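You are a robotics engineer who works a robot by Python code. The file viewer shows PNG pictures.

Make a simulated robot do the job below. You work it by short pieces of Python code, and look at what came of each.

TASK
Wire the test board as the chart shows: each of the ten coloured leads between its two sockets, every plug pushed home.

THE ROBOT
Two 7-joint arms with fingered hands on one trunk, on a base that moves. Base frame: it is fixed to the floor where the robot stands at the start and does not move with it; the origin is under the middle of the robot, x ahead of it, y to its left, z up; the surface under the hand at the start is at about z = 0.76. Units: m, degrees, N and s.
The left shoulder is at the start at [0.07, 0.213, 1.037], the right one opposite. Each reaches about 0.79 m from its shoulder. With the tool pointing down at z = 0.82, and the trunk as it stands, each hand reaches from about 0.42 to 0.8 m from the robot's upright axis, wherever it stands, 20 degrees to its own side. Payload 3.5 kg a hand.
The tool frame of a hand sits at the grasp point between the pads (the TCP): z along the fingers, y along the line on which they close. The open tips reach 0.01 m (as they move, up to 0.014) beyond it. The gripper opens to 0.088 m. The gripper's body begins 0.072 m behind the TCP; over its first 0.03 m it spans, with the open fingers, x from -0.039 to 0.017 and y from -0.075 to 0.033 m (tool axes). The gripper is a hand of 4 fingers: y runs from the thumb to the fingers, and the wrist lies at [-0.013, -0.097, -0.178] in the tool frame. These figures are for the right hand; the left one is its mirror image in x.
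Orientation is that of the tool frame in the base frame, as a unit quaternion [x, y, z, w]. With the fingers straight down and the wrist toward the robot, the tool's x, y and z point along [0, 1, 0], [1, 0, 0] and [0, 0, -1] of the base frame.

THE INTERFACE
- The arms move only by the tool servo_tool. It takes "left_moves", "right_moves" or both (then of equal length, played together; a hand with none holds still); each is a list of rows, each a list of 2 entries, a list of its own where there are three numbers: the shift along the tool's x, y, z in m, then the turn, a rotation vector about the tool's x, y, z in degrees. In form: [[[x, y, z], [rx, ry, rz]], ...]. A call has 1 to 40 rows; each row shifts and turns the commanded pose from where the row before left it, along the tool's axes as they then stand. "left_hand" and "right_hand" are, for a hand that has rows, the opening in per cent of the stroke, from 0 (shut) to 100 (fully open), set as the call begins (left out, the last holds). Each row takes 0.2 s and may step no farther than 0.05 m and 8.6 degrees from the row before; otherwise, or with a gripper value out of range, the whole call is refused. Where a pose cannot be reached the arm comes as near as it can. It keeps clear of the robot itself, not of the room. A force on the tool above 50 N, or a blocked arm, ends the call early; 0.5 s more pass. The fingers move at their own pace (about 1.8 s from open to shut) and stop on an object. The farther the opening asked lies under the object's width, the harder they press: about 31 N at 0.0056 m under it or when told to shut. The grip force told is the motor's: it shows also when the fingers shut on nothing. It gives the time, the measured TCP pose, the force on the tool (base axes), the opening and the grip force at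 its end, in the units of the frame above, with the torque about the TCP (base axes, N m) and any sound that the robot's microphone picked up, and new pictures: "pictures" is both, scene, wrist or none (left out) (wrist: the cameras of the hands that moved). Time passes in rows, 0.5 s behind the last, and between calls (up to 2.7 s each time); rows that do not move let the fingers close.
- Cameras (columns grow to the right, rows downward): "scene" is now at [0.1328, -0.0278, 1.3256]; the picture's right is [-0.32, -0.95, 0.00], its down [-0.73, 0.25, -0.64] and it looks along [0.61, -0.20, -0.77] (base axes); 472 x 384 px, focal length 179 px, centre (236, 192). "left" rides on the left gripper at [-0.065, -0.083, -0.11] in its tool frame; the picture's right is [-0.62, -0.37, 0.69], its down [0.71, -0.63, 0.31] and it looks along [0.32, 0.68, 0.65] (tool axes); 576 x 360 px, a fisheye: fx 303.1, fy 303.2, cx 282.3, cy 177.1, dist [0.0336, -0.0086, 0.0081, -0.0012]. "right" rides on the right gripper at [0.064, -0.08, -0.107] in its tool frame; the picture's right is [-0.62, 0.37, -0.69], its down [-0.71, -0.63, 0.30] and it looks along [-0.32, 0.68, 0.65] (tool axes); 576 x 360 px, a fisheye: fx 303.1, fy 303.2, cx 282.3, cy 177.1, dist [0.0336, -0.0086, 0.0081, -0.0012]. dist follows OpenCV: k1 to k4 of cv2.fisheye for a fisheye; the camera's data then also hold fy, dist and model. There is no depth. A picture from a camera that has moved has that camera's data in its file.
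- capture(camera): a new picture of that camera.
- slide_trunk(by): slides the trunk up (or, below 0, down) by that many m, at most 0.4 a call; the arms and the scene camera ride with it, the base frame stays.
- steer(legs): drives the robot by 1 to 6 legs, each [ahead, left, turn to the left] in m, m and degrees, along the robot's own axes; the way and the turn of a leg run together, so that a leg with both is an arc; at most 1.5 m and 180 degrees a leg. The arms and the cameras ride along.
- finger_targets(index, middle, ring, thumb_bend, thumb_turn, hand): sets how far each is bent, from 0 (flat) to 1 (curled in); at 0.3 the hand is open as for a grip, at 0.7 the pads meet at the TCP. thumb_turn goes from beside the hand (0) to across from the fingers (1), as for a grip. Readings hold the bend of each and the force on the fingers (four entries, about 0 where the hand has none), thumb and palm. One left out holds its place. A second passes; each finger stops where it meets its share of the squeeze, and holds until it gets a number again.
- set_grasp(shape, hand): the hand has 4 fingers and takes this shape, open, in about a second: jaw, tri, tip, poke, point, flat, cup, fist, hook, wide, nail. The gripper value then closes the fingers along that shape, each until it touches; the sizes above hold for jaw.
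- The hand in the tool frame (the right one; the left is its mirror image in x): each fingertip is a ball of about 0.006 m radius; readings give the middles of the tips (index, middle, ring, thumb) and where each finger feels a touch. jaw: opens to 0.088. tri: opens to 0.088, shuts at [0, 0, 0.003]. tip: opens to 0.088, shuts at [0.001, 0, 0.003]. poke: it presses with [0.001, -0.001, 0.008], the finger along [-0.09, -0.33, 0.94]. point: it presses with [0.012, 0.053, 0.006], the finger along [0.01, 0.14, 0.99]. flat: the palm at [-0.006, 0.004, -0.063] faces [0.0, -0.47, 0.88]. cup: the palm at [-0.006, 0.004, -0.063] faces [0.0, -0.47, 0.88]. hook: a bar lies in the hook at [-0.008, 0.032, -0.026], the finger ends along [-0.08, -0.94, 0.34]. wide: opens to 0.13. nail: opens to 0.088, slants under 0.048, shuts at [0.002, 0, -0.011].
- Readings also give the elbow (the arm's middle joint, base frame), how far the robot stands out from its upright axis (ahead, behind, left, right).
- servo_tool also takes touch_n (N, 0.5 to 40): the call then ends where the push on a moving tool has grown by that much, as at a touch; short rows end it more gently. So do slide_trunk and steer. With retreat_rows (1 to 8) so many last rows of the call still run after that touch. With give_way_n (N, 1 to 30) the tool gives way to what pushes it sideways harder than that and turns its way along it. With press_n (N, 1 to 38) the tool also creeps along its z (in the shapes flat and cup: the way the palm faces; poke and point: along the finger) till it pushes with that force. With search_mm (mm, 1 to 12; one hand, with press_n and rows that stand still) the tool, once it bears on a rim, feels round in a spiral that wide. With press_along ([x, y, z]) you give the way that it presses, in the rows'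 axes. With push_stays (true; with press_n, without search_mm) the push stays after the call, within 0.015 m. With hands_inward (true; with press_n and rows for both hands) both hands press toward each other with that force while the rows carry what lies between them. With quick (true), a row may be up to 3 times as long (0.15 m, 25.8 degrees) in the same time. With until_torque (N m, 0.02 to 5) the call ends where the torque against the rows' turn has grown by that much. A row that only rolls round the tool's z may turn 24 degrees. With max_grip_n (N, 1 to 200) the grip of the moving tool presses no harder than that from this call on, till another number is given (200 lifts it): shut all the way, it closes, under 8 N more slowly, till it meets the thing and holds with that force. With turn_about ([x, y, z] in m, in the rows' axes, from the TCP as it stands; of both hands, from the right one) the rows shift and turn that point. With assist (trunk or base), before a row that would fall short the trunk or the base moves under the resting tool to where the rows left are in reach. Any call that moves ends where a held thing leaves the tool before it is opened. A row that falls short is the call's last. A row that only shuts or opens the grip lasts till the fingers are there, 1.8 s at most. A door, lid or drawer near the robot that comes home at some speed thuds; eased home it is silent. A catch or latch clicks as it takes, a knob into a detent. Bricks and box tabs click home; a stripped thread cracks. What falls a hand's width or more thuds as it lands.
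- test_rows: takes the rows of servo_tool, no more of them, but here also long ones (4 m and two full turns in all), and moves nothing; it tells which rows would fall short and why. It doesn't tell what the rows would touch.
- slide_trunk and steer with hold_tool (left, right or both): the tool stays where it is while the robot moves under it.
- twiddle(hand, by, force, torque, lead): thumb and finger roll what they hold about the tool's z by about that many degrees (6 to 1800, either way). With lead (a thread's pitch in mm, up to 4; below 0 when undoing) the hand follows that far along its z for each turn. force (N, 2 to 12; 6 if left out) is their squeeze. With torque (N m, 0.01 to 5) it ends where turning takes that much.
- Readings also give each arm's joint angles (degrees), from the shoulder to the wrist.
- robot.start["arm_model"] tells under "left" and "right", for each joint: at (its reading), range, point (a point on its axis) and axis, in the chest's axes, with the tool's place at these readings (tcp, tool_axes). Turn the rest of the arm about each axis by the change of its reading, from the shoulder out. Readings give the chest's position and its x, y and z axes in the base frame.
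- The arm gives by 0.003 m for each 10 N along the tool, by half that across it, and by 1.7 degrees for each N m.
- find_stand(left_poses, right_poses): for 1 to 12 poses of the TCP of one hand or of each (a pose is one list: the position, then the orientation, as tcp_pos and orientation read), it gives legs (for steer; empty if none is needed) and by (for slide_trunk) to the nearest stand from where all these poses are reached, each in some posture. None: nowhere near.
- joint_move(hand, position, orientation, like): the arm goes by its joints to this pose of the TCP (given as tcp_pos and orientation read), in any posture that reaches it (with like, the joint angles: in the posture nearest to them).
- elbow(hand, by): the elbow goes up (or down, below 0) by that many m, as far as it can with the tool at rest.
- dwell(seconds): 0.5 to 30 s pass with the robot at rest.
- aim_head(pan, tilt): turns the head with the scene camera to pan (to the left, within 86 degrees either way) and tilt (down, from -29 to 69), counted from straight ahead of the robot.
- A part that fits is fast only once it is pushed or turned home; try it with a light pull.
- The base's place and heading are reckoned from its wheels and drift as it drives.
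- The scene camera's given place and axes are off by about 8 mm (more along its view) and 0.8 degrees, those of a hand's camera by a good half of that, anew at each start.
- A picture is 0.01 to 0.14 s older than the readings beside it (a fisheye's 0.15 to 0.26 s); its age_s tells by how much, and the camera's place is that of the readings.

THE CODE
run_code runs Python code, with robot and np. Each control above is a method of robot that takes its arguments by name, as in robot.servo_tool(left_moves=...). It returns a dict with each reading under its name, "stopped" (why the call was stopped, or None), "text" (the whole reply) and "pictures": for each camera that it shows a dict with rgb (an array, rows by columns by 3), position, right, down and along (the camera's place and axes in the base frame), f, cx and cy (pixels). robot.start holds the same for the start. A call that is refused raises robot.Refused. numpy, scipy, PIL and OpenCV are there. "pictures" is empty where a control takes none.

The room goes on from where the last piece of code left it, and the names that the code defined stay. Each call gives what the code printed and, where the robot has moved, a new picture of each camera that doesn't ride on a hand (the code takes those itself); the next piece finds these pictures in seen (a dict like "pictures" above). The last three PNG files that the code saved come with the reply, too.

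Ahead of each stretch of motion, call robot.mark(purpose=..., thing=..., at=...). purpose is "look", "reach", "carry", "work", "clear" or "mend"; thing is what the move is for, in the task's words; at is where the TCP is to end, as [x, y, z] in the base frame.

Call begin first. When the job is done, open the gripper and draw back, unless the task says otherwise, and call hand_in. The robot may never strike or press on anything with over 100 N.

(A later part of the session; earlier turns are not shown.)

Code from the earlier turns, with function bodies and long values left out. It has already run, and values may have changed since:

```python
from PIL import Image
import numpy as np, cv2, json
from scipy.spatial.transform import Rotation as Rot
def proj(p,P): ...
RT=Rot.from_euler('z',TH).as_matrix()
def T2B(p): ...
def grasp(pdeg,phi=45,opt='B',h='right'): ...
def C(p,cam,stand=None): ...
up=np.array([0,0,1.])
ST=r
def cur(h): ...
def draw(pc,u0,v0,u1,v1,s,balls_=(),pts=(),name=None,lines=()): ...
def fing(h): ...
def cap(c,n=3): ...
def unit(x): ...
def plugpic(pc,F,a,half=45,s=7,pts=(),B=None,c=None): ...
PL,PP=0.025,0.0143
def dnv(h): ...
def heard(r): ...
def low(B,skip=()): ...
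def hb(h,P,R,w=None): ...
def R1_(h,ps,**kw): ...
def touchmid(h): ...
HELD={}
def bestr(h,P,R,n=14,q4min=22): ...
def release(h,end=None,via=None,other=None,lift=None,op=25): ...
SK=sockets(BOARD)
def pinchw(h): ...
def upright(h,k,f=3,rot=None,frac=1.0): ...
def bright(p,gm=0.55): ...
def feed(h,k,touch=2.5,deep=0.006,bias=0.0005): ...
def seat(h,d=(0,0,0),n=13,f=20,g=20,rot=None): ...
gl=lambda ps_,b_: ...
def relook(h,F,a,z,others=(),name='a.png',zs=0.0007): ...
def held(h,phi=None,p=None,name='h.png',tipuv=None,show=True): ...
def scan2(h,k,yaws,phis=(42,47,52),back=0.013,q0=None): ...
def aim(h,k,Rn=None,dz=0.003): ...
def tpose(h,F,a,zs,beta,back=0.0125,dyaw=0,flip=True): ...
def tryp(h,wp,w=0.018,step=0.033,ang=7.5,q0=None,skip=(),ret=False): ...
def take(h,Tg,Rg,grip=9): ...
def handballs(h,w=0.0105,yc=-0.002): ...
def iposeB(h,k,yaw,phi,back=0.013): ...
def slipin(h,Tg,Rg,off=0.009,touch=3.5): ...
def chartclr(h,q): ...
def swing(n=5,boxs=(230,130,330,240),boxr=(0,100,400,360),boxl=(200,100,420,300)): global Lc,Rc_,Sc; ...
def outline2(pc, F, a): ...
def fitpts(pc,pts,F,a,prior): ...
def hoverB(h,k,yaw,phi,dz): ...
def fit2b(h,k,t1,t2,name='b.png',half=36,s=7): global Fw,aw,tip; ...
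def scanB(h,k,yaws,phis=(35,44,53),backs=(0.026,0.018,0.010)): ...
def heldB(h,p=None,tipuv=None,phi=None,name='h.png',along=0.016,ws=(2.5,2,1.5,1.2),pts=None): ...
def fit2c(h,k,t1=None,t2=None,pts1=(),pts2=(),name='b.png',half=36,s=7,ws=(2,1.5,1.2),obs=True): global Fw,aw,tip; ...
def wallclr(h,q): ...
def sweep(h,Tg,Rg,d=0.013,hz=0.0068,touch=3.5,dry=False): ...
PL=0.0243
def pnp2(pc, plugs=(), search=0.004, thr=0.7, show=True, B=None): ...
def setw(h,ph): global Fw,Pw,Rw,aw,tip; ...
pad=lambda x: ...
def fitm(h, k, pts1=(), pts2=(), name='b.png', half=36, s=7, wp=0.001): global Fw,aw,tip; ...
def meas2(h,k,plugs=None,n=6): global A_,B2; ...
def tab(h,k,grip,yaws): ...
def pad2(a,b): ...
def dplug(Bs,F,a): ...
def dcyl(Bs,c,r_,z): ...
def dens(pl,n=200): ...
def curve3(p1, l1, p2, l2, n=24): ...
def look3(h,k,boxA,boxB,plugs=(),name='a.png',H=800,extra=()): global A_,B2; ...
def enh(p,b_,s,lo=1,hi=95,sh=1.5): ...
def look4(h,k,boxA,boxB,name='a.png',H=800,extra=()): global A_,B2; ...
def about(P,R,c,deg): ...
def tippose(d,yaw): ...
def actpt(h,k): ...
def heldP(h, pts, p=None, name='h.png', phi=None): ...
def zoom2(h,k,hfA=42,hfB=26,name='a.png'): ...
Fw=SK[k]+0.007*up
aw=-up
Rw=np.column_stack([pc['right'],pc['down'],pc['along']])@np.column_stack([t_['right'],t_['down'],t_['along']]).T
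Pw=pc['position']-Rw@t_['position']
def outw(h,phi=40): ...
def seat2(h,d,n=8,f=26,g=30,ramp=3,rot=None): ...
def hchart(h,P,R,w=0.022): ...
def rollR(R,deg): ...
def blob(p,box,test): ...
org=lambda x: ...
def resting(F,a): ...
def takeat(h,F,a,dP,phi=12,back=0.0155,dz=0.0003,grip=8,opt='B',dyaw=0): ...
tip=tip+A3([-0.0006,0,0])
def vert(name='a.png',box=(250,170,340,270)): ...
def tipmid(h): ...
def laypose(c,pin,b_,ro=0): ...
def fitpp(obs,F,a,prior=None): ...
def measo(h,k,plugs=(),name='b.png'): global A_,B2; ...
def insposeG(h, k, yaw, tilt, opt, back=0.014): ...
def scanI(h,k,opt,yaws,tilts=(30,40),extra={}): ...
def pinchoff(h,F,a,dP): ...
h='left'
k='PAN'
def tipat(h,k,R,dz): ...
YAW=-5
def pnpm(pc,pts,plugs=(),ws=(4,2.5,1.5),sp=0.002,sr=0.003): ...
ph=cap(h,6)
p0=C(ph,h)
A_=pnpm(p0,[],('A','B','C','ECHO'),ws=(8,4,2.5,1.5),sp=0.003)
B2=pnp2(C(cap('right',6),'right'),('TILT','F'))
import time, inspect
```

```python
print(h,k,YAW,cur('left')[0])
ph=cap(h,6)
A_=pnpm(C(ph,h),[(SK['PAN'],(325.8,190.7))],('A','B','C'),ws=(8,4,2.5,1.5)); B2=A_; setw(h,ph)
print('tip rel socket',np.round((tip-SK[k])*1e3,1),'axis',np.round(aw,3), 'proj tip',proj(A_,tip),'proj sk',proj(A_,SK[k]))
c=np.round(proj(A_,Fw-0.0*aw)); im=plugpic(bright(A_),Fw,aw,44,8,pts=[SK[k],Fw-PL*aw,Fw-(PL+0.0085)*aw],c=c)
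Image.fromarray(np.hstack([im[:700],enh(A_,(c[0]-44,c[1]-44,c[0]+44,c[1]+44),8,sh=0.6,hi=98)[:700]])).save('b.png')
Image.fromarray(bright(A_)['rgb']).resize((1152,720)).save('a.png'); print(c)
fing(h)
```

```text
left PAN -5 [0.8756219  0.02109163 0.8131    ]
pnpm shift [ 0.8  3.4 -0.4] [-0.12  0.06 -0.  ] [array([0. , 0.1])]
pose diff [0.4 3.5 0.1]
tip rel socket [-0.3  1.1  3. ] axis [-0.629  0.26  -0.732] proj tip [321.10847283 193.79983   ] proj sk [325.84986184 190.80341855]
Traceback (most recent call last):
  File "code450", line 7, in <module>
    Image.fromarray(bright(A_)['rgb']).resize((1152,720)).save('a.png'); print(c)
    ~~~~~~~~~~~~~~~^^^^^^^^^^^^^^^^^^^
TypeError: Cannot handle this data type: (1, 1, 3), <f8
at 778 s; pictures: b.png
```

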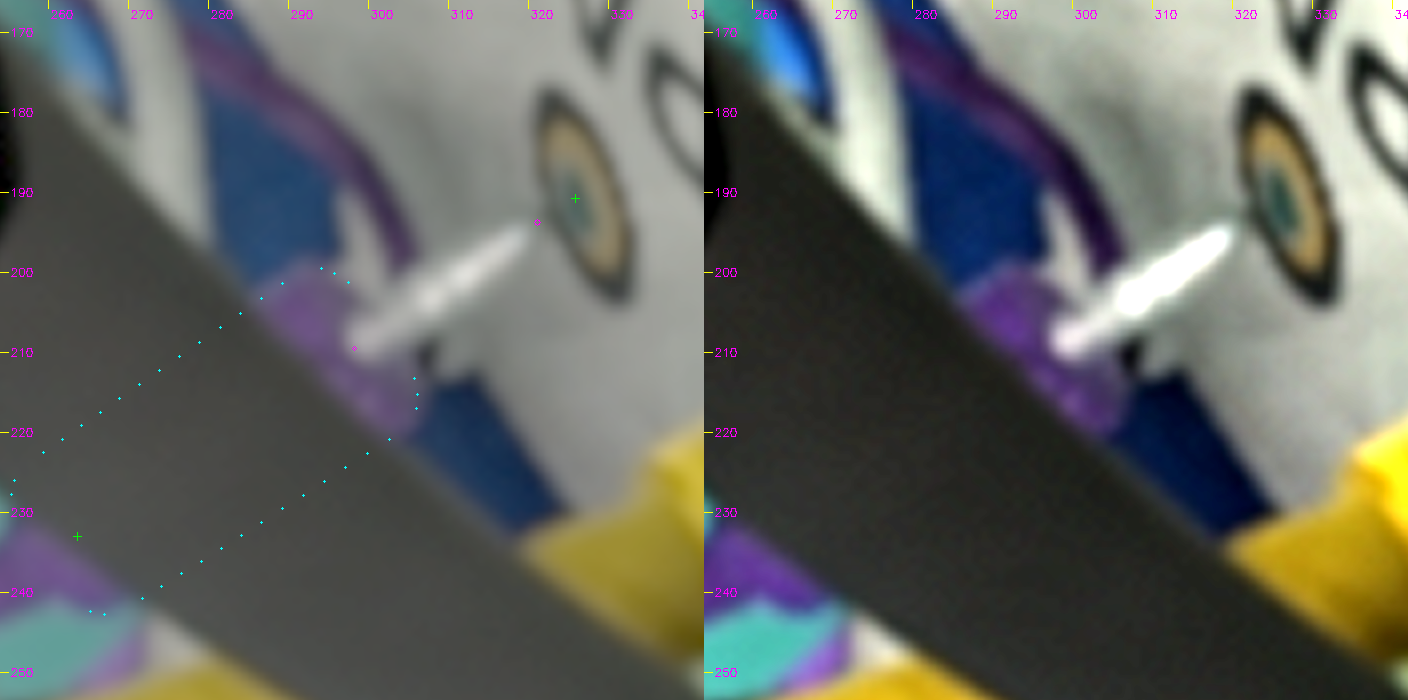

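```python
robot.mark(purpose='work',thing='purple lead plug into PAN',at=list(T2B(cur(h)[0]-0.008*up)))
feed(h,k,touch=2)
ph=cap(h,6)
A_=pnpm(C(ph,h),[],('A','B','C'),ws=(8,4,2.5,1.5)); B2=A_
print(cur(h)[0], proj(A_,SK[k]))
c=np.round(proj(A_,SK[k]))+[-14,8]
Image.fromarray(enh(A_,(c[0]-44,c[1]-44,c[0]+44,c[1]+44),8,sh=0.6,hi=98)[:700]).save('b.png')
```

```text
t 780.3 stopped stopped in row 11 (left hand): the force on the tool changed by as much as was asked; the commanded pose now lies on the row's line, as far along as the tool got base [0.3113, 0.0254, -18.6] chest [0.316, 0.0211, 1.258]
left T [0.8749 0.0208 0.8067] F [-0.9, 0.7, 1.0] w 0.0044 gf 12.4 q [67.5, 7.7, 57.4, 61.8, -7.4, 11.2, -147.9] elbT [0.64  0.32  1.131]
  err left [-0.1  0.4  1.6] [0.1 0.1 0. ]
tip rel socket mm [-1.1  0.8 -3.4] F [-0.9, 0.7, 1.0]
left ff [13.3, 0.1, 0.0, 0.0, 13.7, 0.1] tips [-0.0025, 0.0068, -0.0099] [-0.0009, -0.0115, -0.0119] ['left_touch: [[-0.002, 0.0036, -0.0103], -, -, [-0.0009, -0.0074, -0.0111]]']
pnpm shift [ 0.9  0.7 -0.4] [-0.01  0.01  0.  ] []
[0.8748799  0.02077629 0.8067    ] [316.4804155  200.11558426]
at 780 s; pictures: scene, b.png
```

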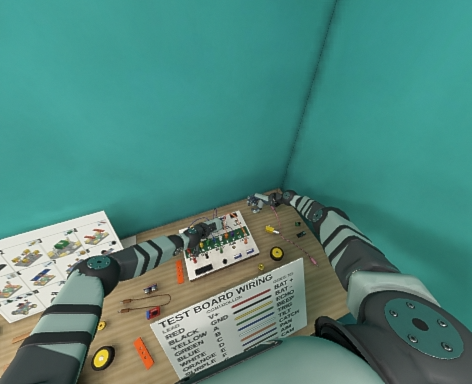

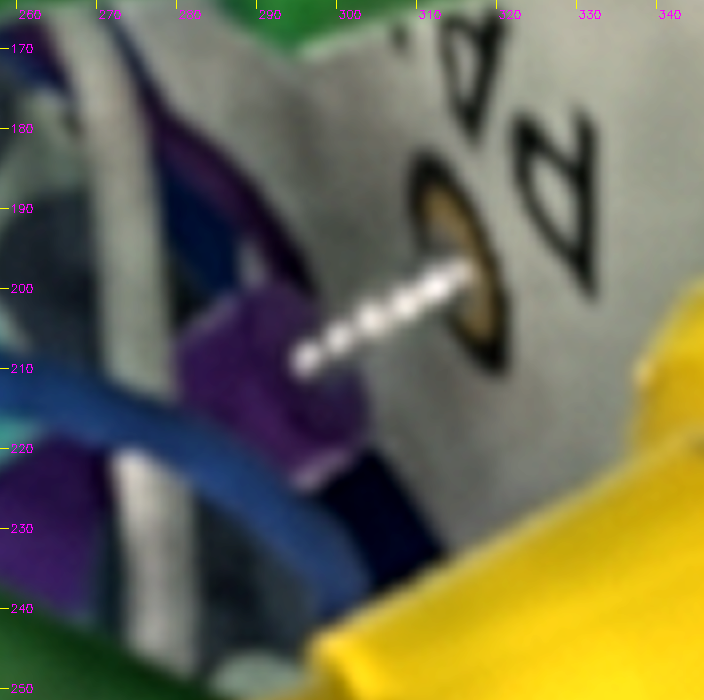

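```python
A_=pnpm(C(ph,h),[(SK['PAN'],(315.0,197.0))],('A','B','C'),ws=(8,4,2.5,1.5)); B2=A_; setw(h,ph)
F,a,c=HELD[h]; cw=Pw+Rw@(F-((F-c)@a)*a); d=SK[k]-cw; print('pinch off',d*1e3,'touch',(SK[k]-pinchw(h))*1e3,'tip',(tip-SK[k])*1e3, 'tipmid',tipmid(h))
P,R=cur(h)
for yaw,ti in [(-5,46),(-5,40),(-5,35),(-5,30),(-15,35),(5,35),(-10,40)]:
    Rn=grasp(yaw,ti,'B','left'); ct_=R.T@(cw-Pw)
    for zc in (0.022,0.012):
        Pn=SK[k]+zc*up-Rn@ct_
        lo=low(hb(h,Pn,Rn,0.012),('board','table')); ms=sorted(lo,key=lambda x:lo[x][0])[:3]
        print(yaw,ti,zc,[(m,round(lo[m][0],4),lo[m][1]) for m in ms],'arm',np.round(bestr(h,Pn,Rn,n=4,q4min=20)[0],3))
```

```text
pnpm shift [-0.1  3.   0.1] [-0.19  0.05 -0.  ] [array([0. , 0.1])]
pose diff [0.3 3.1 0.5]
pinch off [-14.8752935    6.22676196 -15.73826798] touch [-14.98249111   7.06032014 -17.67045023] tip [-1.18938467  0.41337406 -2.94202481] tipmid [15.4 -5.5 17.7]
-5 46 0.022 [('BAT+', 0.0013, 12), ('D', 0.0139, 9), ('BAT-', 0.0162, 12)] arm 0.097
-5 46 0.012 [('BAT+', -0.003, 12), ('D', 0.0075, 9), ('BAT-', 0.0139, 12)] arm 0.092
-5 40 0.022 [('BAT+', 0.0118, 12), ('D', 0.0194, 9), ('TILT', 0.0197, 26)] arm 0.087
-5 40 0.012 [('BAT+', 0.004, 12), ('D', 0.0128, 9), ('BAT-', 0.0174, 12)] arm 0.085
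-5 35 0.022 [('TILT', 0.0195, 26), ('ECHO', 0.0203, 17), ('BAT+', 0.0216, 12)] arm 0.093
-5 35 0.012 [('BAT+', 0.0131, 12), ('D', 0.0173, 9), ('TILT', 0.019, 26)] arm 0.023
-5 30 0.022 [('TILT', 0.0193, 26), ('ECHO', 0.0204, 17), ('sPAN', 0.0225, 16)] arm 0.079
-5 30 0.012 [('TILT', 0.0184, 28), ('ECHO', 0.02, 19), ('sPAN', 0.0217, 16)] arm 0.076
-15 35 0.022 [('sPAN', 0.0186, 17), ('ECHO', 0.0208, 19), ('TILT', 0.0223, 26)] arm 0.041
-15 35 0.012 [('D', 0.0153, 9), ('sPAN', 0.0175, 17), ('GND', 0.0177, 12)] arm 0.038
5 35 0.022 [('TILT', 0.0178, 28), ('BAT-', 0.019, 12), ('ECHO', 0.0206, 17)] arm 0.082
5 35 0.012 [('BAT-', 0.0096, 12), ('TILT', 0.0153, 28), ('ECHO', 0.0206, 17)] arm 0.077
-10 40 0.022 [('BAT+', 0.0117, 12), ('D', 0.0184, 9), ('ECHO', 0.0207, 17)] arm 0.095
-10 40 0.012 [('BAT+', 0.004, 12), ('D', 0.0115, 9), ('ECHO', 0.0192, 19)] arm 0.094
at 780 s; pictures: none, as the robot has not moved
```

```python
r=upright(h,k,f=3,rot=grasp(-5,37,'B','left'))
ph=cap(h,6)
A_=pnpm(C(ph,h),[],('A','B','C'),ws=(8,4,2.5,1.5)); B2=A_
print(cur(h)[0], proj(A_,SK[k]), outw(h))
c=np.round(proj(A_,SK[k]))+[-20,8]
pr=cap('right',6); Br=C(pr,'right'); c2=np.round(proj(Br,SK[k]+0.015*up))
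Image.fromarray(np.hstack([enh(A_,(c[0]-50,c[1]-50,c[0]+50,c[1]+50),7,sh=0.6,hi=98)[:700],enh(Br,(max(0,c2[0]-50),c2[1]-50,max(0,c2[0]-50)+100,c2[1]+50),7,sh=0.6,hi=98)[:700]])).save('b.png')
```

```text
pinch offset mm [-14.9   6.2   0. ] height 15.7 by touch [-15.    7.1 -17.7]
t 783.3 stopped None base [0.3114, 0.0254, -18.6] chest [0.3174, 0.0193, 1.2567]
left T [0.863  0.0246 0.8078] F [4.1, -4.5, 1.7] w 0.0033 gf 14.0 q [70.3, 8.9, 58.9, 64.6, 0.2, 8.0, -141.2] elbT [0.648 0.325 1.146]
  err left [ 3.8 -2.5  2.4] [ 0.  -0.7  0.3]
left ff [14.8, 0.0, 0.0, 0.1, 13.5, 0.1] tips [-0.0025, 0.0068, -0.0099] [0.0008, -0.011, -0.0109] ['left_touch: [[-0.0022, 0.0041, -0.01], -, -, [-0.0012, -0.0068, -0.0089]]']
[] mean F (T) [ 5.4 -3.1  2.1]
pnpm shift [1.1 1.7 0.2] [-0.01  0.    0.01] []
[0.86298748 0.02456313 0.8078    ] [318.60398289 212.14800609] [-0.1 -1.3]
at 784 s; pictures: scene, b.png
```

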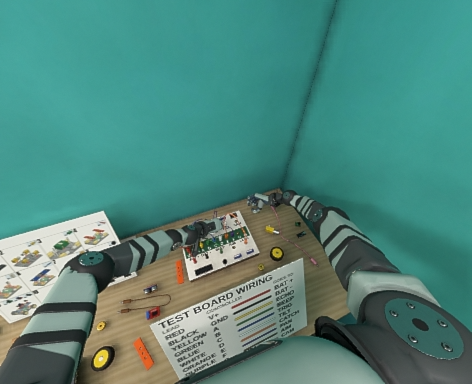

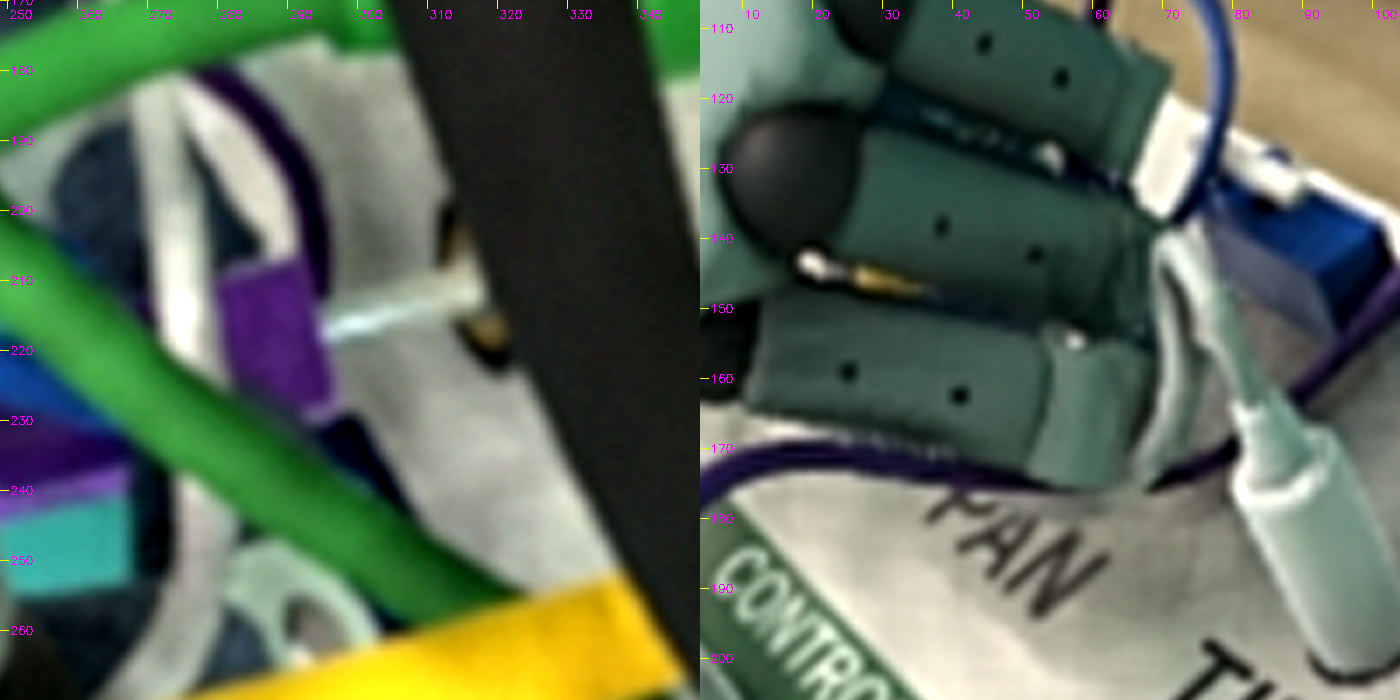

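```python
A0=A_
A_=pnpm(C(ph,h),[(SK['PAN'],(317.5,211.5))],('A','B','C'),ws=(8,4,2.5,1.5)); B2=A_; setw(h,ph)
print([np.round(proj(A_,SK[k]+z*up),1) for z in (0,0.005,0.011,0.02,0.035)])
print('pinch by touch rel socket',(pinchw(h)-SK[k])*1e3,'tipmid',tipmid(h))
print('view dir',unit(SK[k]-A_['position']),np.linalg.norm(SK[k]-A_['position']))
for z,d in ((0.011,(0.002,0,0)),(0.011,(0,-0.002,0))): print(np.round(proj(A_,SK[k]+z*up+np.array(d)),1))
Image.fromarray(np.hstack([enh(A_,(0,0,576,360),2,sh=0.4,hi=99)])).save('a.png')
Image.fromarray(np.hstack([enh(Br,(0,0,576,360),2,sh=0.4,hi=99)])).save('b.png')
```

```text
pnpm shift [ 1.   2.3 -0.1] [-0.04  0.    0.  ] [array([-0.,  0.])]
pose diff [0.6 1.9 0.1]
[array([317.5, 211.5]), array([308.5, 213.9]), array([297.4, 216.9]), array([280.2, 221.3]), array([250.2, 228.9])]
pinch by touch rel socket [ 5.12749809 -4.96428096 19.06293739] tipmid [ 5.6 -4.1 19.7]
view dir [ 0.68307667 -0.61373058 -0.39590534] 0.15214660589701634
[297.1 219.7]
[295.8 214.2]
at 784 s; pictures: a.png, b.png
```

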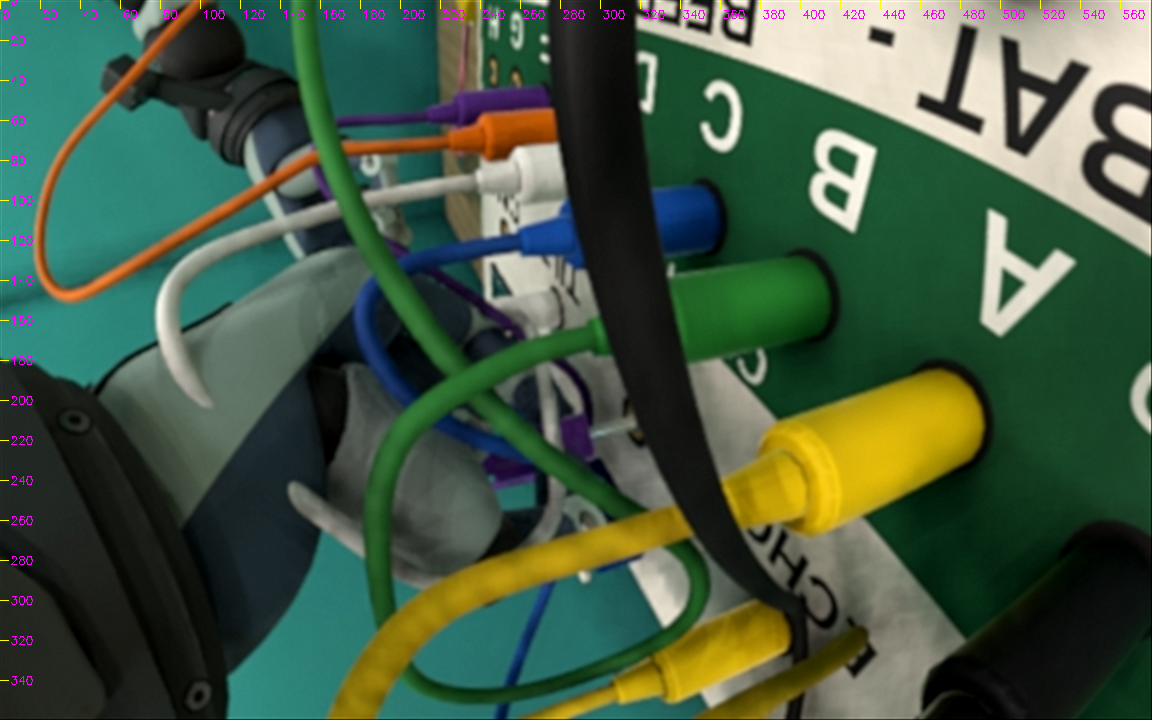

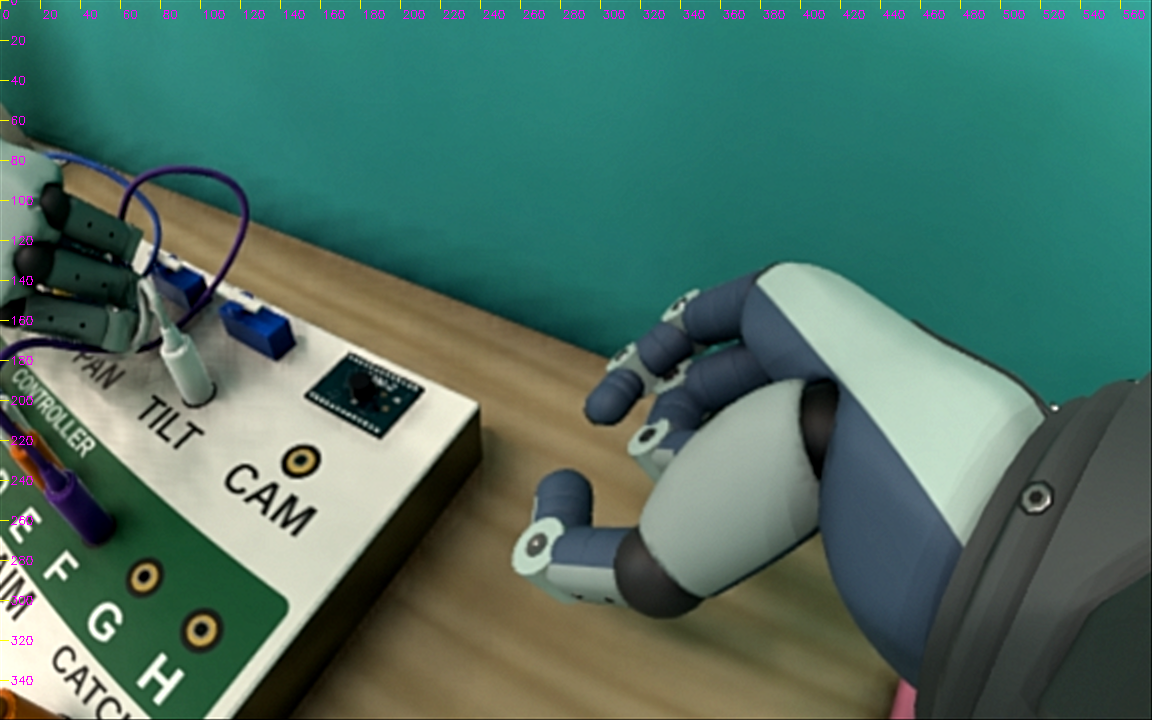

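```python
P,R=cur(h); print('board clr',low(hb(h,P,R,0.012))['board'])
d=SK[k]-pinchw(h); d[2]=0; print(d)
ps=[(P+d*min(1,(i+1)/4),R) for i in range(7)]
r=R1_(h,ps,left_hand=0,max_grip_n=9,press_n=3,press_along=dnv(h)); fing(h); print(heard(r),'mean F (T)',np.round(RT.T@np.array(r[h+'_mean force']),1))
def lookL(uv=None,name='b.png'):
    global ph,A_,B2
    ph=cap(h,6); A_=pnpm(C(ph,h),[] if uv is None else [(SK[k],uv)],('A','B','C'),ws=(8,4,2.5,1.5)); B2=A_; setw(h,ph)
    print([np.round(proj(A_,SK[k]+z*up),1) for z in (0,0.005,0.011,0.02,0.035)],'pinch',np.round((pinchw(h)-SK[k])*1e3,1) if touchmid(h) is not None else None,'tipmid',tipmid(h))
    c=np.round(proj(A_,SK[k]))+[-25,8]
    pr=cap('right',6); Br=C(pr,'right'); c2=np.round(proj(Br,SK[k]+0.015*up))
    Image.fromarray(np.hstack([enh(A_,(c[0]-50,c[1]-50,c[0]+50,c[1]+50),7,sh=0.6,hi=98)[:700],enh(Br,(max(0,c2[0]-50),c2[1]-50,max(0,c2[0]-50)+100,c2[1]+50),7,sh=0.6,hi=98)[:700]])).save(name)
lookL()
```

```text
board clr (0.012144132916030234, 17)
[-0.0051275   0.00496428  0.        ]
t 785.2 stopped None base [0.3113, 0.0253, -18.6] chest [0.3165, 0.0208, 1.2583]
left T [0.8561 0.0287 0.8082] F [2.6, -5.1, 2.8] w 0.002 gf 9.1 q [70.6, 10.1, 58.4, 66.9, -0.5, 9.0, -141.4] elbT [0.645 0.332 1.146]
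  err left [-1.8 -0.8  0.4] [-0.2  0.1 -0.2]
left ff [12.5, 0.1, 0.0, 0.1, 7.3, 0.0] tips [-0.0031, 0.0098, -0.0088] [0.0006, -0.0105, -0.0109] ['left_touch: [[-0.0017, 0.0055, -0.004], -, -, [-0.0002, -0.0063, -0.007]]']
[] mean F (T) [ 5.  -5.   3.2]
pnpm shift [0.9 1.9 0.5] [-0.01  0.    0.  ] []
pose diff [1.3 0.9 0.8]
[array([315.4, 215.8]), array([306.7, 218.1]), array([296.1, 220.9]), array([279.6, 225.1]), array([250.8, 232.3])] pinch [ 0.4 -3.3 18.5] tipmid [-0.8 -3.3 20.1]
at 787 s; pictures: scene, b.png
```

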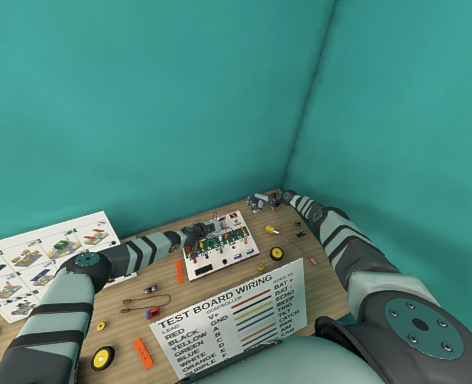

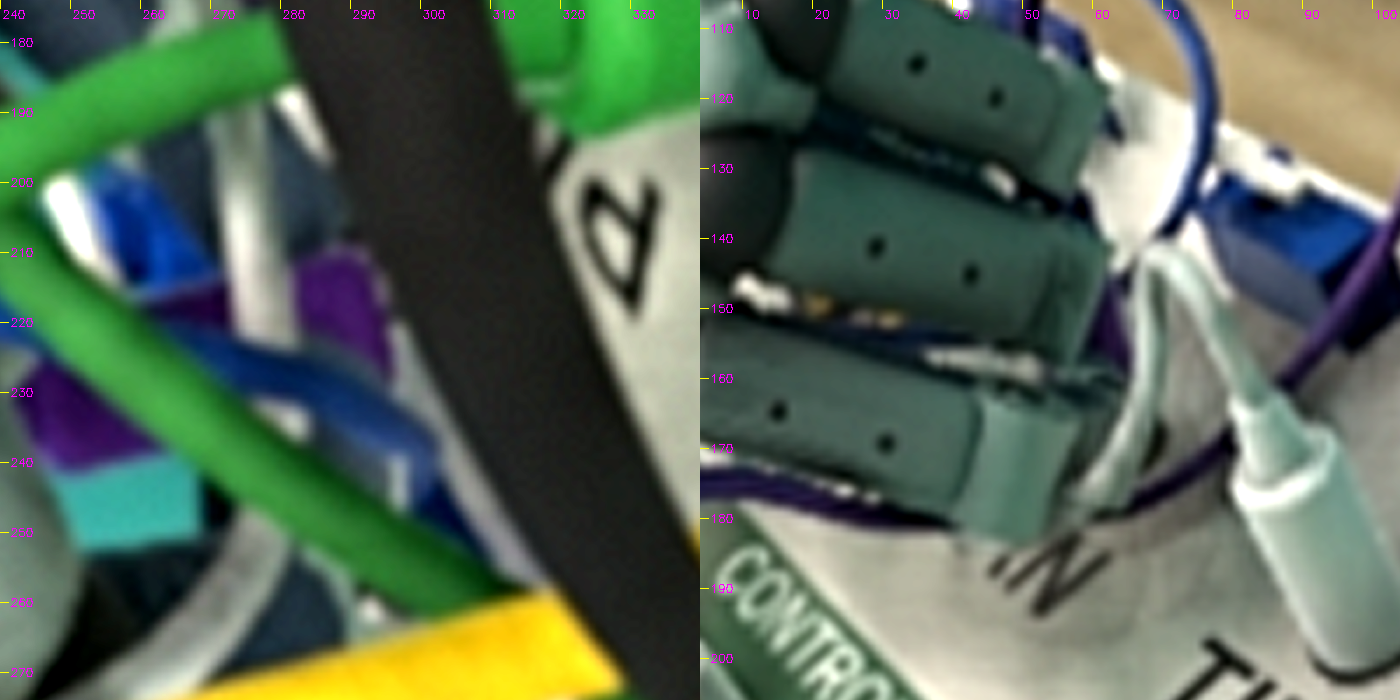

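```python
pr=cap('right',6); Br=C(pr,'right'); print(Br['position'],Br['position']-SK[k])
print([np.round(proj(Br,SK[k]+z*up),1) for z in (0,0.005,0.011,0.02,0.035)])
P,R=cur('left')
for i,t in enumerate(ST['left_fingertips']): print(i,np.round((Pw+Rw@np.array(t)-SK[k])*1e3,1))
print(ST['left_touch'] if 'left_touch' in ST else [x for x in ST])
Image.fromarray(enh(Br,(30,115,100,195),12,sh=0.6,hi=90)).save('b.png')
```

```text
[ 0.79021318 -0.19790237  0.95421538] [-0.06132549 -0.23164693  0.15829618]
[array([ 60.7, 169.1]), array([ 58.4, 164.8]), array([ 55.8, 159.4]), array([ 51.7, 151.2]), array([ 44.8, 136.6])]
0 [ -2.7 -13.2  18.2]
1 [-18.8  -1.1  57.4]
2 [-11.3   1.3  70. ]
3 [ 0.6  6.9 22.1]
[[-0.0017, 0.0055, -0.004], None, None, [-0.0002, -0.0063, -0.007]]
at 791 s; pictures: b.png
```

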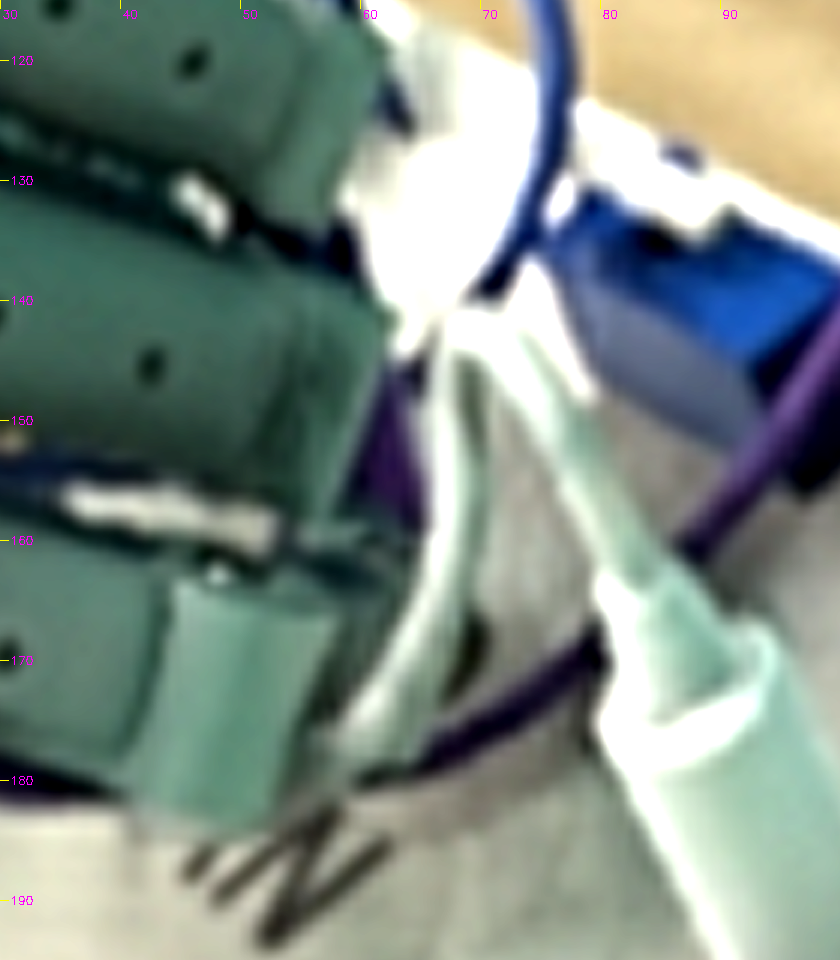

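```python
B=hb(h,Pw,Rw,0.012)
for i,b in enumerate(B):
    d=(b[:3]-SK[k])*1e3
    if np.hypot(d[0],d[1])<40 and d[2]<90: print(i,np.round(d,1),round(b[3]*1e3,1))
```

```text
5 [-34.8  14.5  84.1] 25.0
6 [-34.8  14.5  84.1] 25.0
7 [-31.6   2.7  78.6] 22.5
8 [-28.3  -9.1  73.1] 20.0
10 [-26.5 -19.3  68.8] 11.0
11 [-13.3 -20.4  80.3] 11.0
15 [-1.3 10.5 20.7] 6.0
16 [-1.2 18.6 21.4] 7.5
17 [-1.1 26.6 22.1] 9.0
18 [-1.1 26.6 22.1] 9.0
19 [-9.3 27.3 32.8] 9.0
20 [-17.5  28.   43.5] 9.0
21 [-17.5  28.   43.5] 9.0
22 [-25.2  27.7  53.4] 11.5
24 [ -2.9 -12.9  20.2] 5.5
25 [ -6.3 -19.1  24. ] 6.5
26 [ -9.8 -25.4  27.8] 7.5
27 [ -9.8 -25.4  27.8] 7.5
28 [-16.6 -27.3  34. ] 8.0
29 [-23.5 -29.2  40.2] 8.5
30 [-23.5 -29.2  40.2] 8.5
31 [-31.  -23.8  48. ] 9.3
33 [-13.6  -0.4  50.9] 6.0
34 [-9.8 -5.7 45.9] 6.8
35 [ -6.1 -11.1  41. ] 7.5
36 [ -6.1 -11.1  41. ] 7.5
37 [ -7.9 -18.5  43.3] 8.0
38 [ -9.6 -25.8  45.6] 8.5
39 [-6.2  3.  63.9] 6.0
40 [-1.7 -1.9 58.3] 6.8
41 [ 2.9 -6.8 52.7] 7.5
42 [ 2.9 -6.8 52.7] 7.5
43 [  2.8 -13.8  53.3] 8.0
44 [  2.6 -20.8  54. ] 8.5
at 791 s; pictures: none, as the robot has not moved
```

```python
P,R=cur(h); d=np.array([0.0015,-0.0015,0])
ps=[(P+d*min(1,(i+1)/2),R) for i in range(7)]
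r=R1_(h,ps,left_hand=0,max_grip_n=13,press_n=7,press_along=dnv(h)); fing(h); print(heard(r),'moved',np.round((cur(h)[0]-P)*1e3,1),'mean F (T)',np.round(RT.T@np.array(r[h+'_mean force']),1),'outw',outw(h) if touchmid(h) is not None else None)
lookL()
```

```text
t 795.0 stopped None base [0.3113, 0.0254, -18.6] chest [0.3178, 0.0218, 1.2586]
left T [0.8575 0.0268 0.8063] F [1.8, -0.2, 6.5] w 0.0028 gf 13.0 q [70.2, 9.6, 58.4, 65.8, -0.4, 8.4, -141.2] elbT [0.648 0.327 1.14 ]
  err left [-0.1 -0.4 -1.9] [0.1 0.1 0. ]
left ff [13.3, 0.0, 0.1, 0.0, 13.7, 0.1] tips [-0.0036, 0.0072, -0.0087] [-0.0004, -0.0112, -0.0112] ['left_touch: [[-0.0012, 0.0051, -0.0038], -, -, [0.0008, -0.0064, -0.0066]]']
[] moved [ 1.4 -1.9 -1.9] mean F (T) [ 1.4 -0.8  7.2] outw [ 4.3 -2.7]
pnpm shift [0.7 2.4 0.9] [-0.01 -0.   -0.  ] []
pose diff [0.3 2.6 0.2]
[array([311.2, 216.6]), array([302.5, 218.9]), array([291.7, 221.7]), array([275., 226.]), array([245.9, 233.2])] pinch [ 0.9 -2.5 15.9] tipmid [-1.1 -1.7 17.2]
at 795 s; pictures: scene, b.png
```

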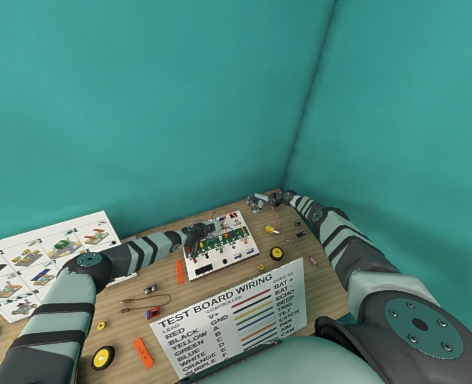

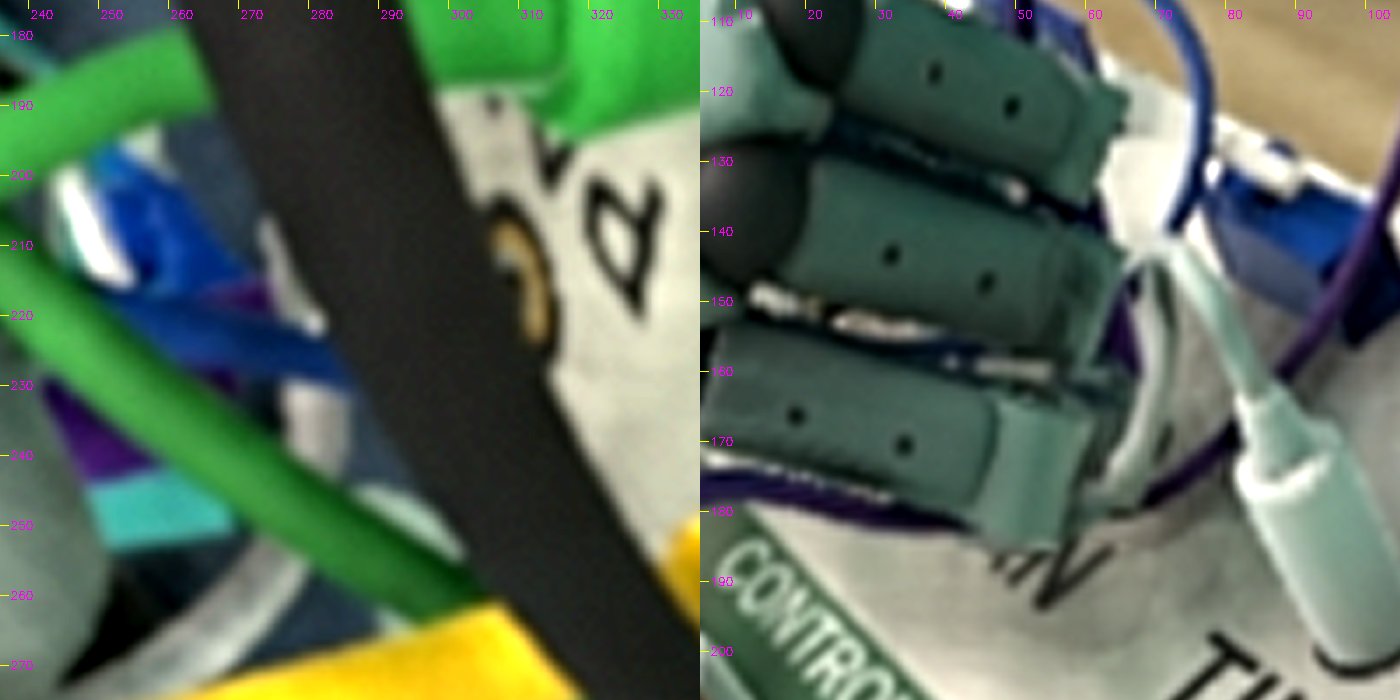

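```python
P,R=cur(h); print({n:np.round(SK[n][:2],3) for n in ('BAT+','BAT-','V+','GND','A','ECHO','TRIG')}); print('cam',A_['position'])
ld=unit(np.array([0.74,-0.66,0])); ax=np.cross(ld,up)
piv=SK[k]-0.002*up
for ang in (0,5,8,11,14):
  for psi in (-20,-14,-8,0,8,14):
    Q=Rot.from_rotvec(np.radians(psi)*up).as_matrix()@Rot.from_rotvec(np.radians(ang)*ax).as_matrix()
    Pn=piv+Q@(Pw-piv)-0.003*up*(ang>0); Rn=Q@Rw
    lo=low(hb(h,Pn,Rn,0.012),('table',)); ms=sorted(lo,key=lambda x:lo[x][0])[:4]
    print(ang,psi,[(m,round(lo[m][0]*1e3,1),lo[m][1]) for m in ms])
```

```text
{'BAT+': array([0.734, 0.144]), 'BAT-': array([0.735, 0.094]), 'V+': array([0.788, 0.159]), 'GND': array([0.788, 0.131]), 'A': array([0.789, 0.103]), 'ECHO': array([0.851, 0.096]), 'TRIG': array([0.85 , 0.146])}
cam [0.74220475 0.13051244 0.85484852]
0 -20 [('V+', 6.9, 12), ('board', 10.8, 17), ('D', 14.8, 31), ('sPAN', 14.9, 17)]
0 -14 [('board', 10.8, 17), ('V+', 13.2, 12), ('D', 14.6, 9), ('GND', 17.4, 12)]
0 -8 [('board', 10.8, 17), ('BAT+', 13.2, 12), ('D', 14.7, 9), ('ECHO', 19.8, 19)]
0 0 [('board', 10.8, 17), ('BAT+', 11.5, 12), ('D', 16.4, 9), ('TILT', 19.0, 26)]
0 8 [('BAT-', 10.2, 12), ('board', 10.8, 17), ('TILT', 16.6, 28), ('D', 19.6, 9)]
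0 14 [('BAT-', 8.2, 12), ('board', 10.8, 17), ('TILT', 14.3, 28), ('C', 19.0, 23)]
5 -20 [('V+', -6.2, 12), ('board', 6.1, 17), ('C', 12.0, 9), ('D', 12.3, 31)]
5 -14 [('V+', 4.8, 12), ('board', 6.1, 17), ('D', 10.8, 9), ('BAT+', 13.4, 12)]
5 -8 [('BAT+', 0.5, 12), ('board', 6.1, 17), ('D', 9.7, 9), ('ECHO', 17.7, 19)]
5 0 [('BAT+', -2.7, 12), ('board', 6.1, 17), ('D', 10.4, 9), ('BAT-', 16.6, 12)]
5 8 [('BAT-', 2.3, 12), ('board', 6.1, 17), ('D', 13.0, 9), ('BAT+', 13.1, 12)]
5 14 [('BAT-', -1.0, 12), ('board', 6.1, 17), ('C', 11.3, 23), ('D', 16.1, 9)]
8 -20 [('V+', -7.5, 12), ('board', 5.0, 17), ('C', 9.2, 9), ('D', 11.8, 31)]
8 -14 [('V+', 4.3, 12), ('board', 5.0, 17), ('D', 10.1, 9), ('BAT+', 11.1, 12)]
8 -8 [('BAT+', -2.7, 12), ('board', 5.0, 17), ('D', 8.3, 9), ('C', 15.0, 9)]
8 0 [('BAT+', -6.9, 12), ('board', 5.0, 17), ('D', 8.0, 9), ('B', 13.1, 23)]
8 8 [('BAT-', 2.7, 12), ('board', 5.0, 17), ('D', 10.1, 9), ('BAT+', 10.7, 12)]
8 14 [('BAT-', -0.6, 12), ('board', 5.0, 17), ('C', 8.2, 23), ('bat', 10.6, 12)]
11 -20 [('V+', -8.2, 12), ('board', 3.9, 17), ('C', 6.5, 9), ('ECHO', 11.2, 20)]
11 -14 [('V+', 3.0, 12), ('board', 3.9, 17), ('C', 8.7, 9), ('BAT+', 9.0, 12)]
11 -8 [('BAT+', -6.0, 12), ('board', 3.9, 17), ('D', 7.0, 9), ('C', 11.9, 9)]
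11 0 [('BAT+', -10.6, 12), ('board', 3.9, 17), ('D', 5.8, 9), ('B', 9.4, 23)]
11 8 [('BAT-', 2.0, 12), ('board', 3.9, 17), ('D', 7.3, 9), ('B', 8.3, 23)]
11 14 [('BAT-', -1.1, 12), ('bat', 3.0, 12), ('board', 3.9, 17), ('C', 5.3, 23)]
14 -20 [('V+', -7.1, 12), ('board', 2.8, 17), ('C', 3.8, 9), ('ECHO', 9.6, 20)]
14 -14 [('board', 2.8, 17), ('V+', 3.7, 12), ('C', 5.6, 9), ('BAT+', 8.8, 12)]
14 -8 [('BAT+', -6.8, 12), ('board', 2.8, 17), ('D', 6.1, 9), ('C', 8.8, 9)]
14 0 [('BAT+', -11.9, 12), ('board', 2.8, 17), ('D', 3.7, 9), ('B', 5.8, 23)]
14 8 [('board', 2.8, 17), ('bat', 3.1, 12), ('BAT-', 3.3, 12), ('D', 4.4, 9)]
14 14 [('bat', -3.8, 12), ('BAT-', 0.3, 12), ('C', 2.7, 23), ('board', 2.8, 17)]
at 795 s; pictures: none, as the robot has not moved
```

```python
P,R=cur(h)
r=R1_(h,[(P+0.0005*up,R),(P+0.001*up+np.array([0.0005,0,0]),R),(P+0.002*up+np.array([0.002,-0.001,0]),R),(P+0.005*up+np.array([0.004,-0.002,0]),R),(P+0.007*up+np.array([0.006,-0.003,0]),R)],left_hand=19); fing(h); print(heard(r))
lookL()
```

```text
t 797.0 stopped None base [0.3113, 0.0254, -18.6] chest [0.3183, 0.0216, 1.2586]
left T [0.8609 0.0265 0.811 ] F [-1.3, 0.9, 1.4] w 0.0168 gf 0.1 q [70.9, 9.1, 58.3, 65.0, 0.2, 7.7, -140.6] elbT [0.651 0.327 1.147]
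  err left [-2.6  2.6 -2.3] [ 0.   0.  -0.1]
left ff [0.0, 1.4, 0.0, 0.1, 0.0, 0.1] tips [-0.0036, 0.0142, -0.0103] [-0.0024, -0.0161, -0.0113] ['left_touch: [-, [0.0072, 0.001, -0.0201], -, -]']
[]
pnpm shift [ 0.9  1.8 -0.5] [-0.01  0.01  0.  ] []
pose diff [ 1.8  1.9 -1.5]
[array([318.5, 209.7]), array([309.6, 212. ]), array([298.7, 214.8]), array([281.8, 219.1]), array([252.3, 226.3])] pinch None tipmid [ 2.6 -3.5 20.3]
at 798 s; pictures: scene, b.png
```

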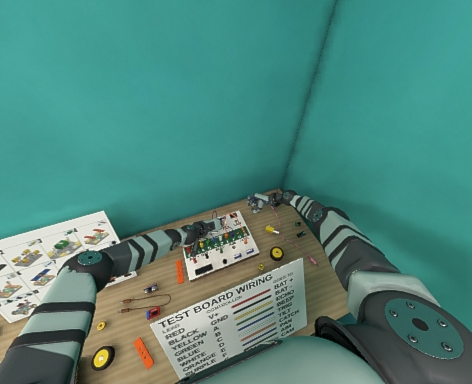

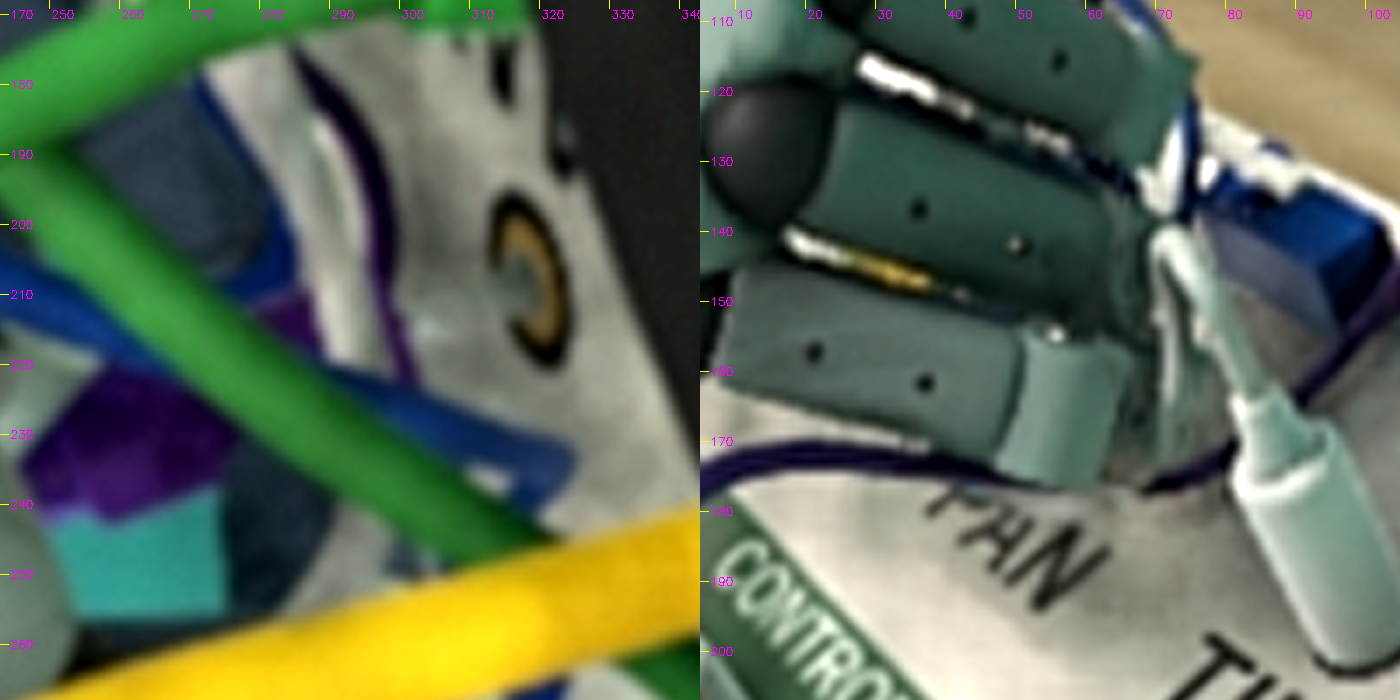

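```python
print([ (x,ST[x]) for x in ST if x.startswith('left') and x not in ('left_joint angles',)])
for i,t in enumerate(ST['left_fingertips']): print(i,np.round((Pw+Rw@np.array(t)-SK[k])*1e3,1))
print('touch',np.round((Pw+Rw@np.array([0.0072, 0.001, -0.0201])-SK[k])*1e3,1))
print([ (x,ST[x]) for x in ST if x.startswith('right') and 'fing' in x])
Image.fromarray(enh(A_,(200,150,340,290),7,sh=0.6,hi=90)).save('a.png')
pr=cap('right',4); Image.fromarray(enh(C(pr,'right'),(240,110,420,330),4,sh=0.6,hi=98)).save('b.png')
```

```text
[('left_tcp_pos', [0.8352, -0.2104, 0.811]), ('left_orientation', [0.931, -0.171, 0.316, 0.058]), ('left_contact_force', [-1.3, 0.9, 1.4]), ('left_torque', [-0.01, -0.03, 0.04]), ('left_grip_width', 0.0168), ('left_finger_force', 0.1), ('left_shape', 'nail'), ('left_bend', [0.72, 0.93, 0.95, 0.5, 1.0]), ('left_finger forces', [0.0, 1.4, 0.0, 0.1, 0.0, 0.1]), ('left_fingertips', [[-0.0036, 0.0142, -0.0103], [0.0083, -0.0027, -0.0404], [0.0214, -0.0065, -0.0463], [-0.0024, -0.0161, -0.0113]]), ('left_touch', [None, [0.0072, 0.001, -0.0201], None, None]), ('left_elbow', [0.7153, 0.1364, 1.1466]), ("left joints allow a turn about the tool's z of", [60.0, -100.0])]
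0 [  0.9 -18.8  19.6]
1 [-6.5 -1.2 50.7]
2 [ 0.6  2.  63.3]
3 [ 3.8 11.4 21.1]
touch [ 4.6 -5.8 33.9]
[('right_finger_force', 0.0), ('right_finger forces', [0.1, 0.0, 0.0, 0.0, 0.0, 0.0]), ('right_fingertips', [[0.0018, 0.016, -0.0115], [-0.0071, -0.0024, -0.0403], [-0.02, -0.0057, -0.0476], [0.0018, -0.0158, -0.011]])]
at 798 s; pictures: a.png, b.png
```

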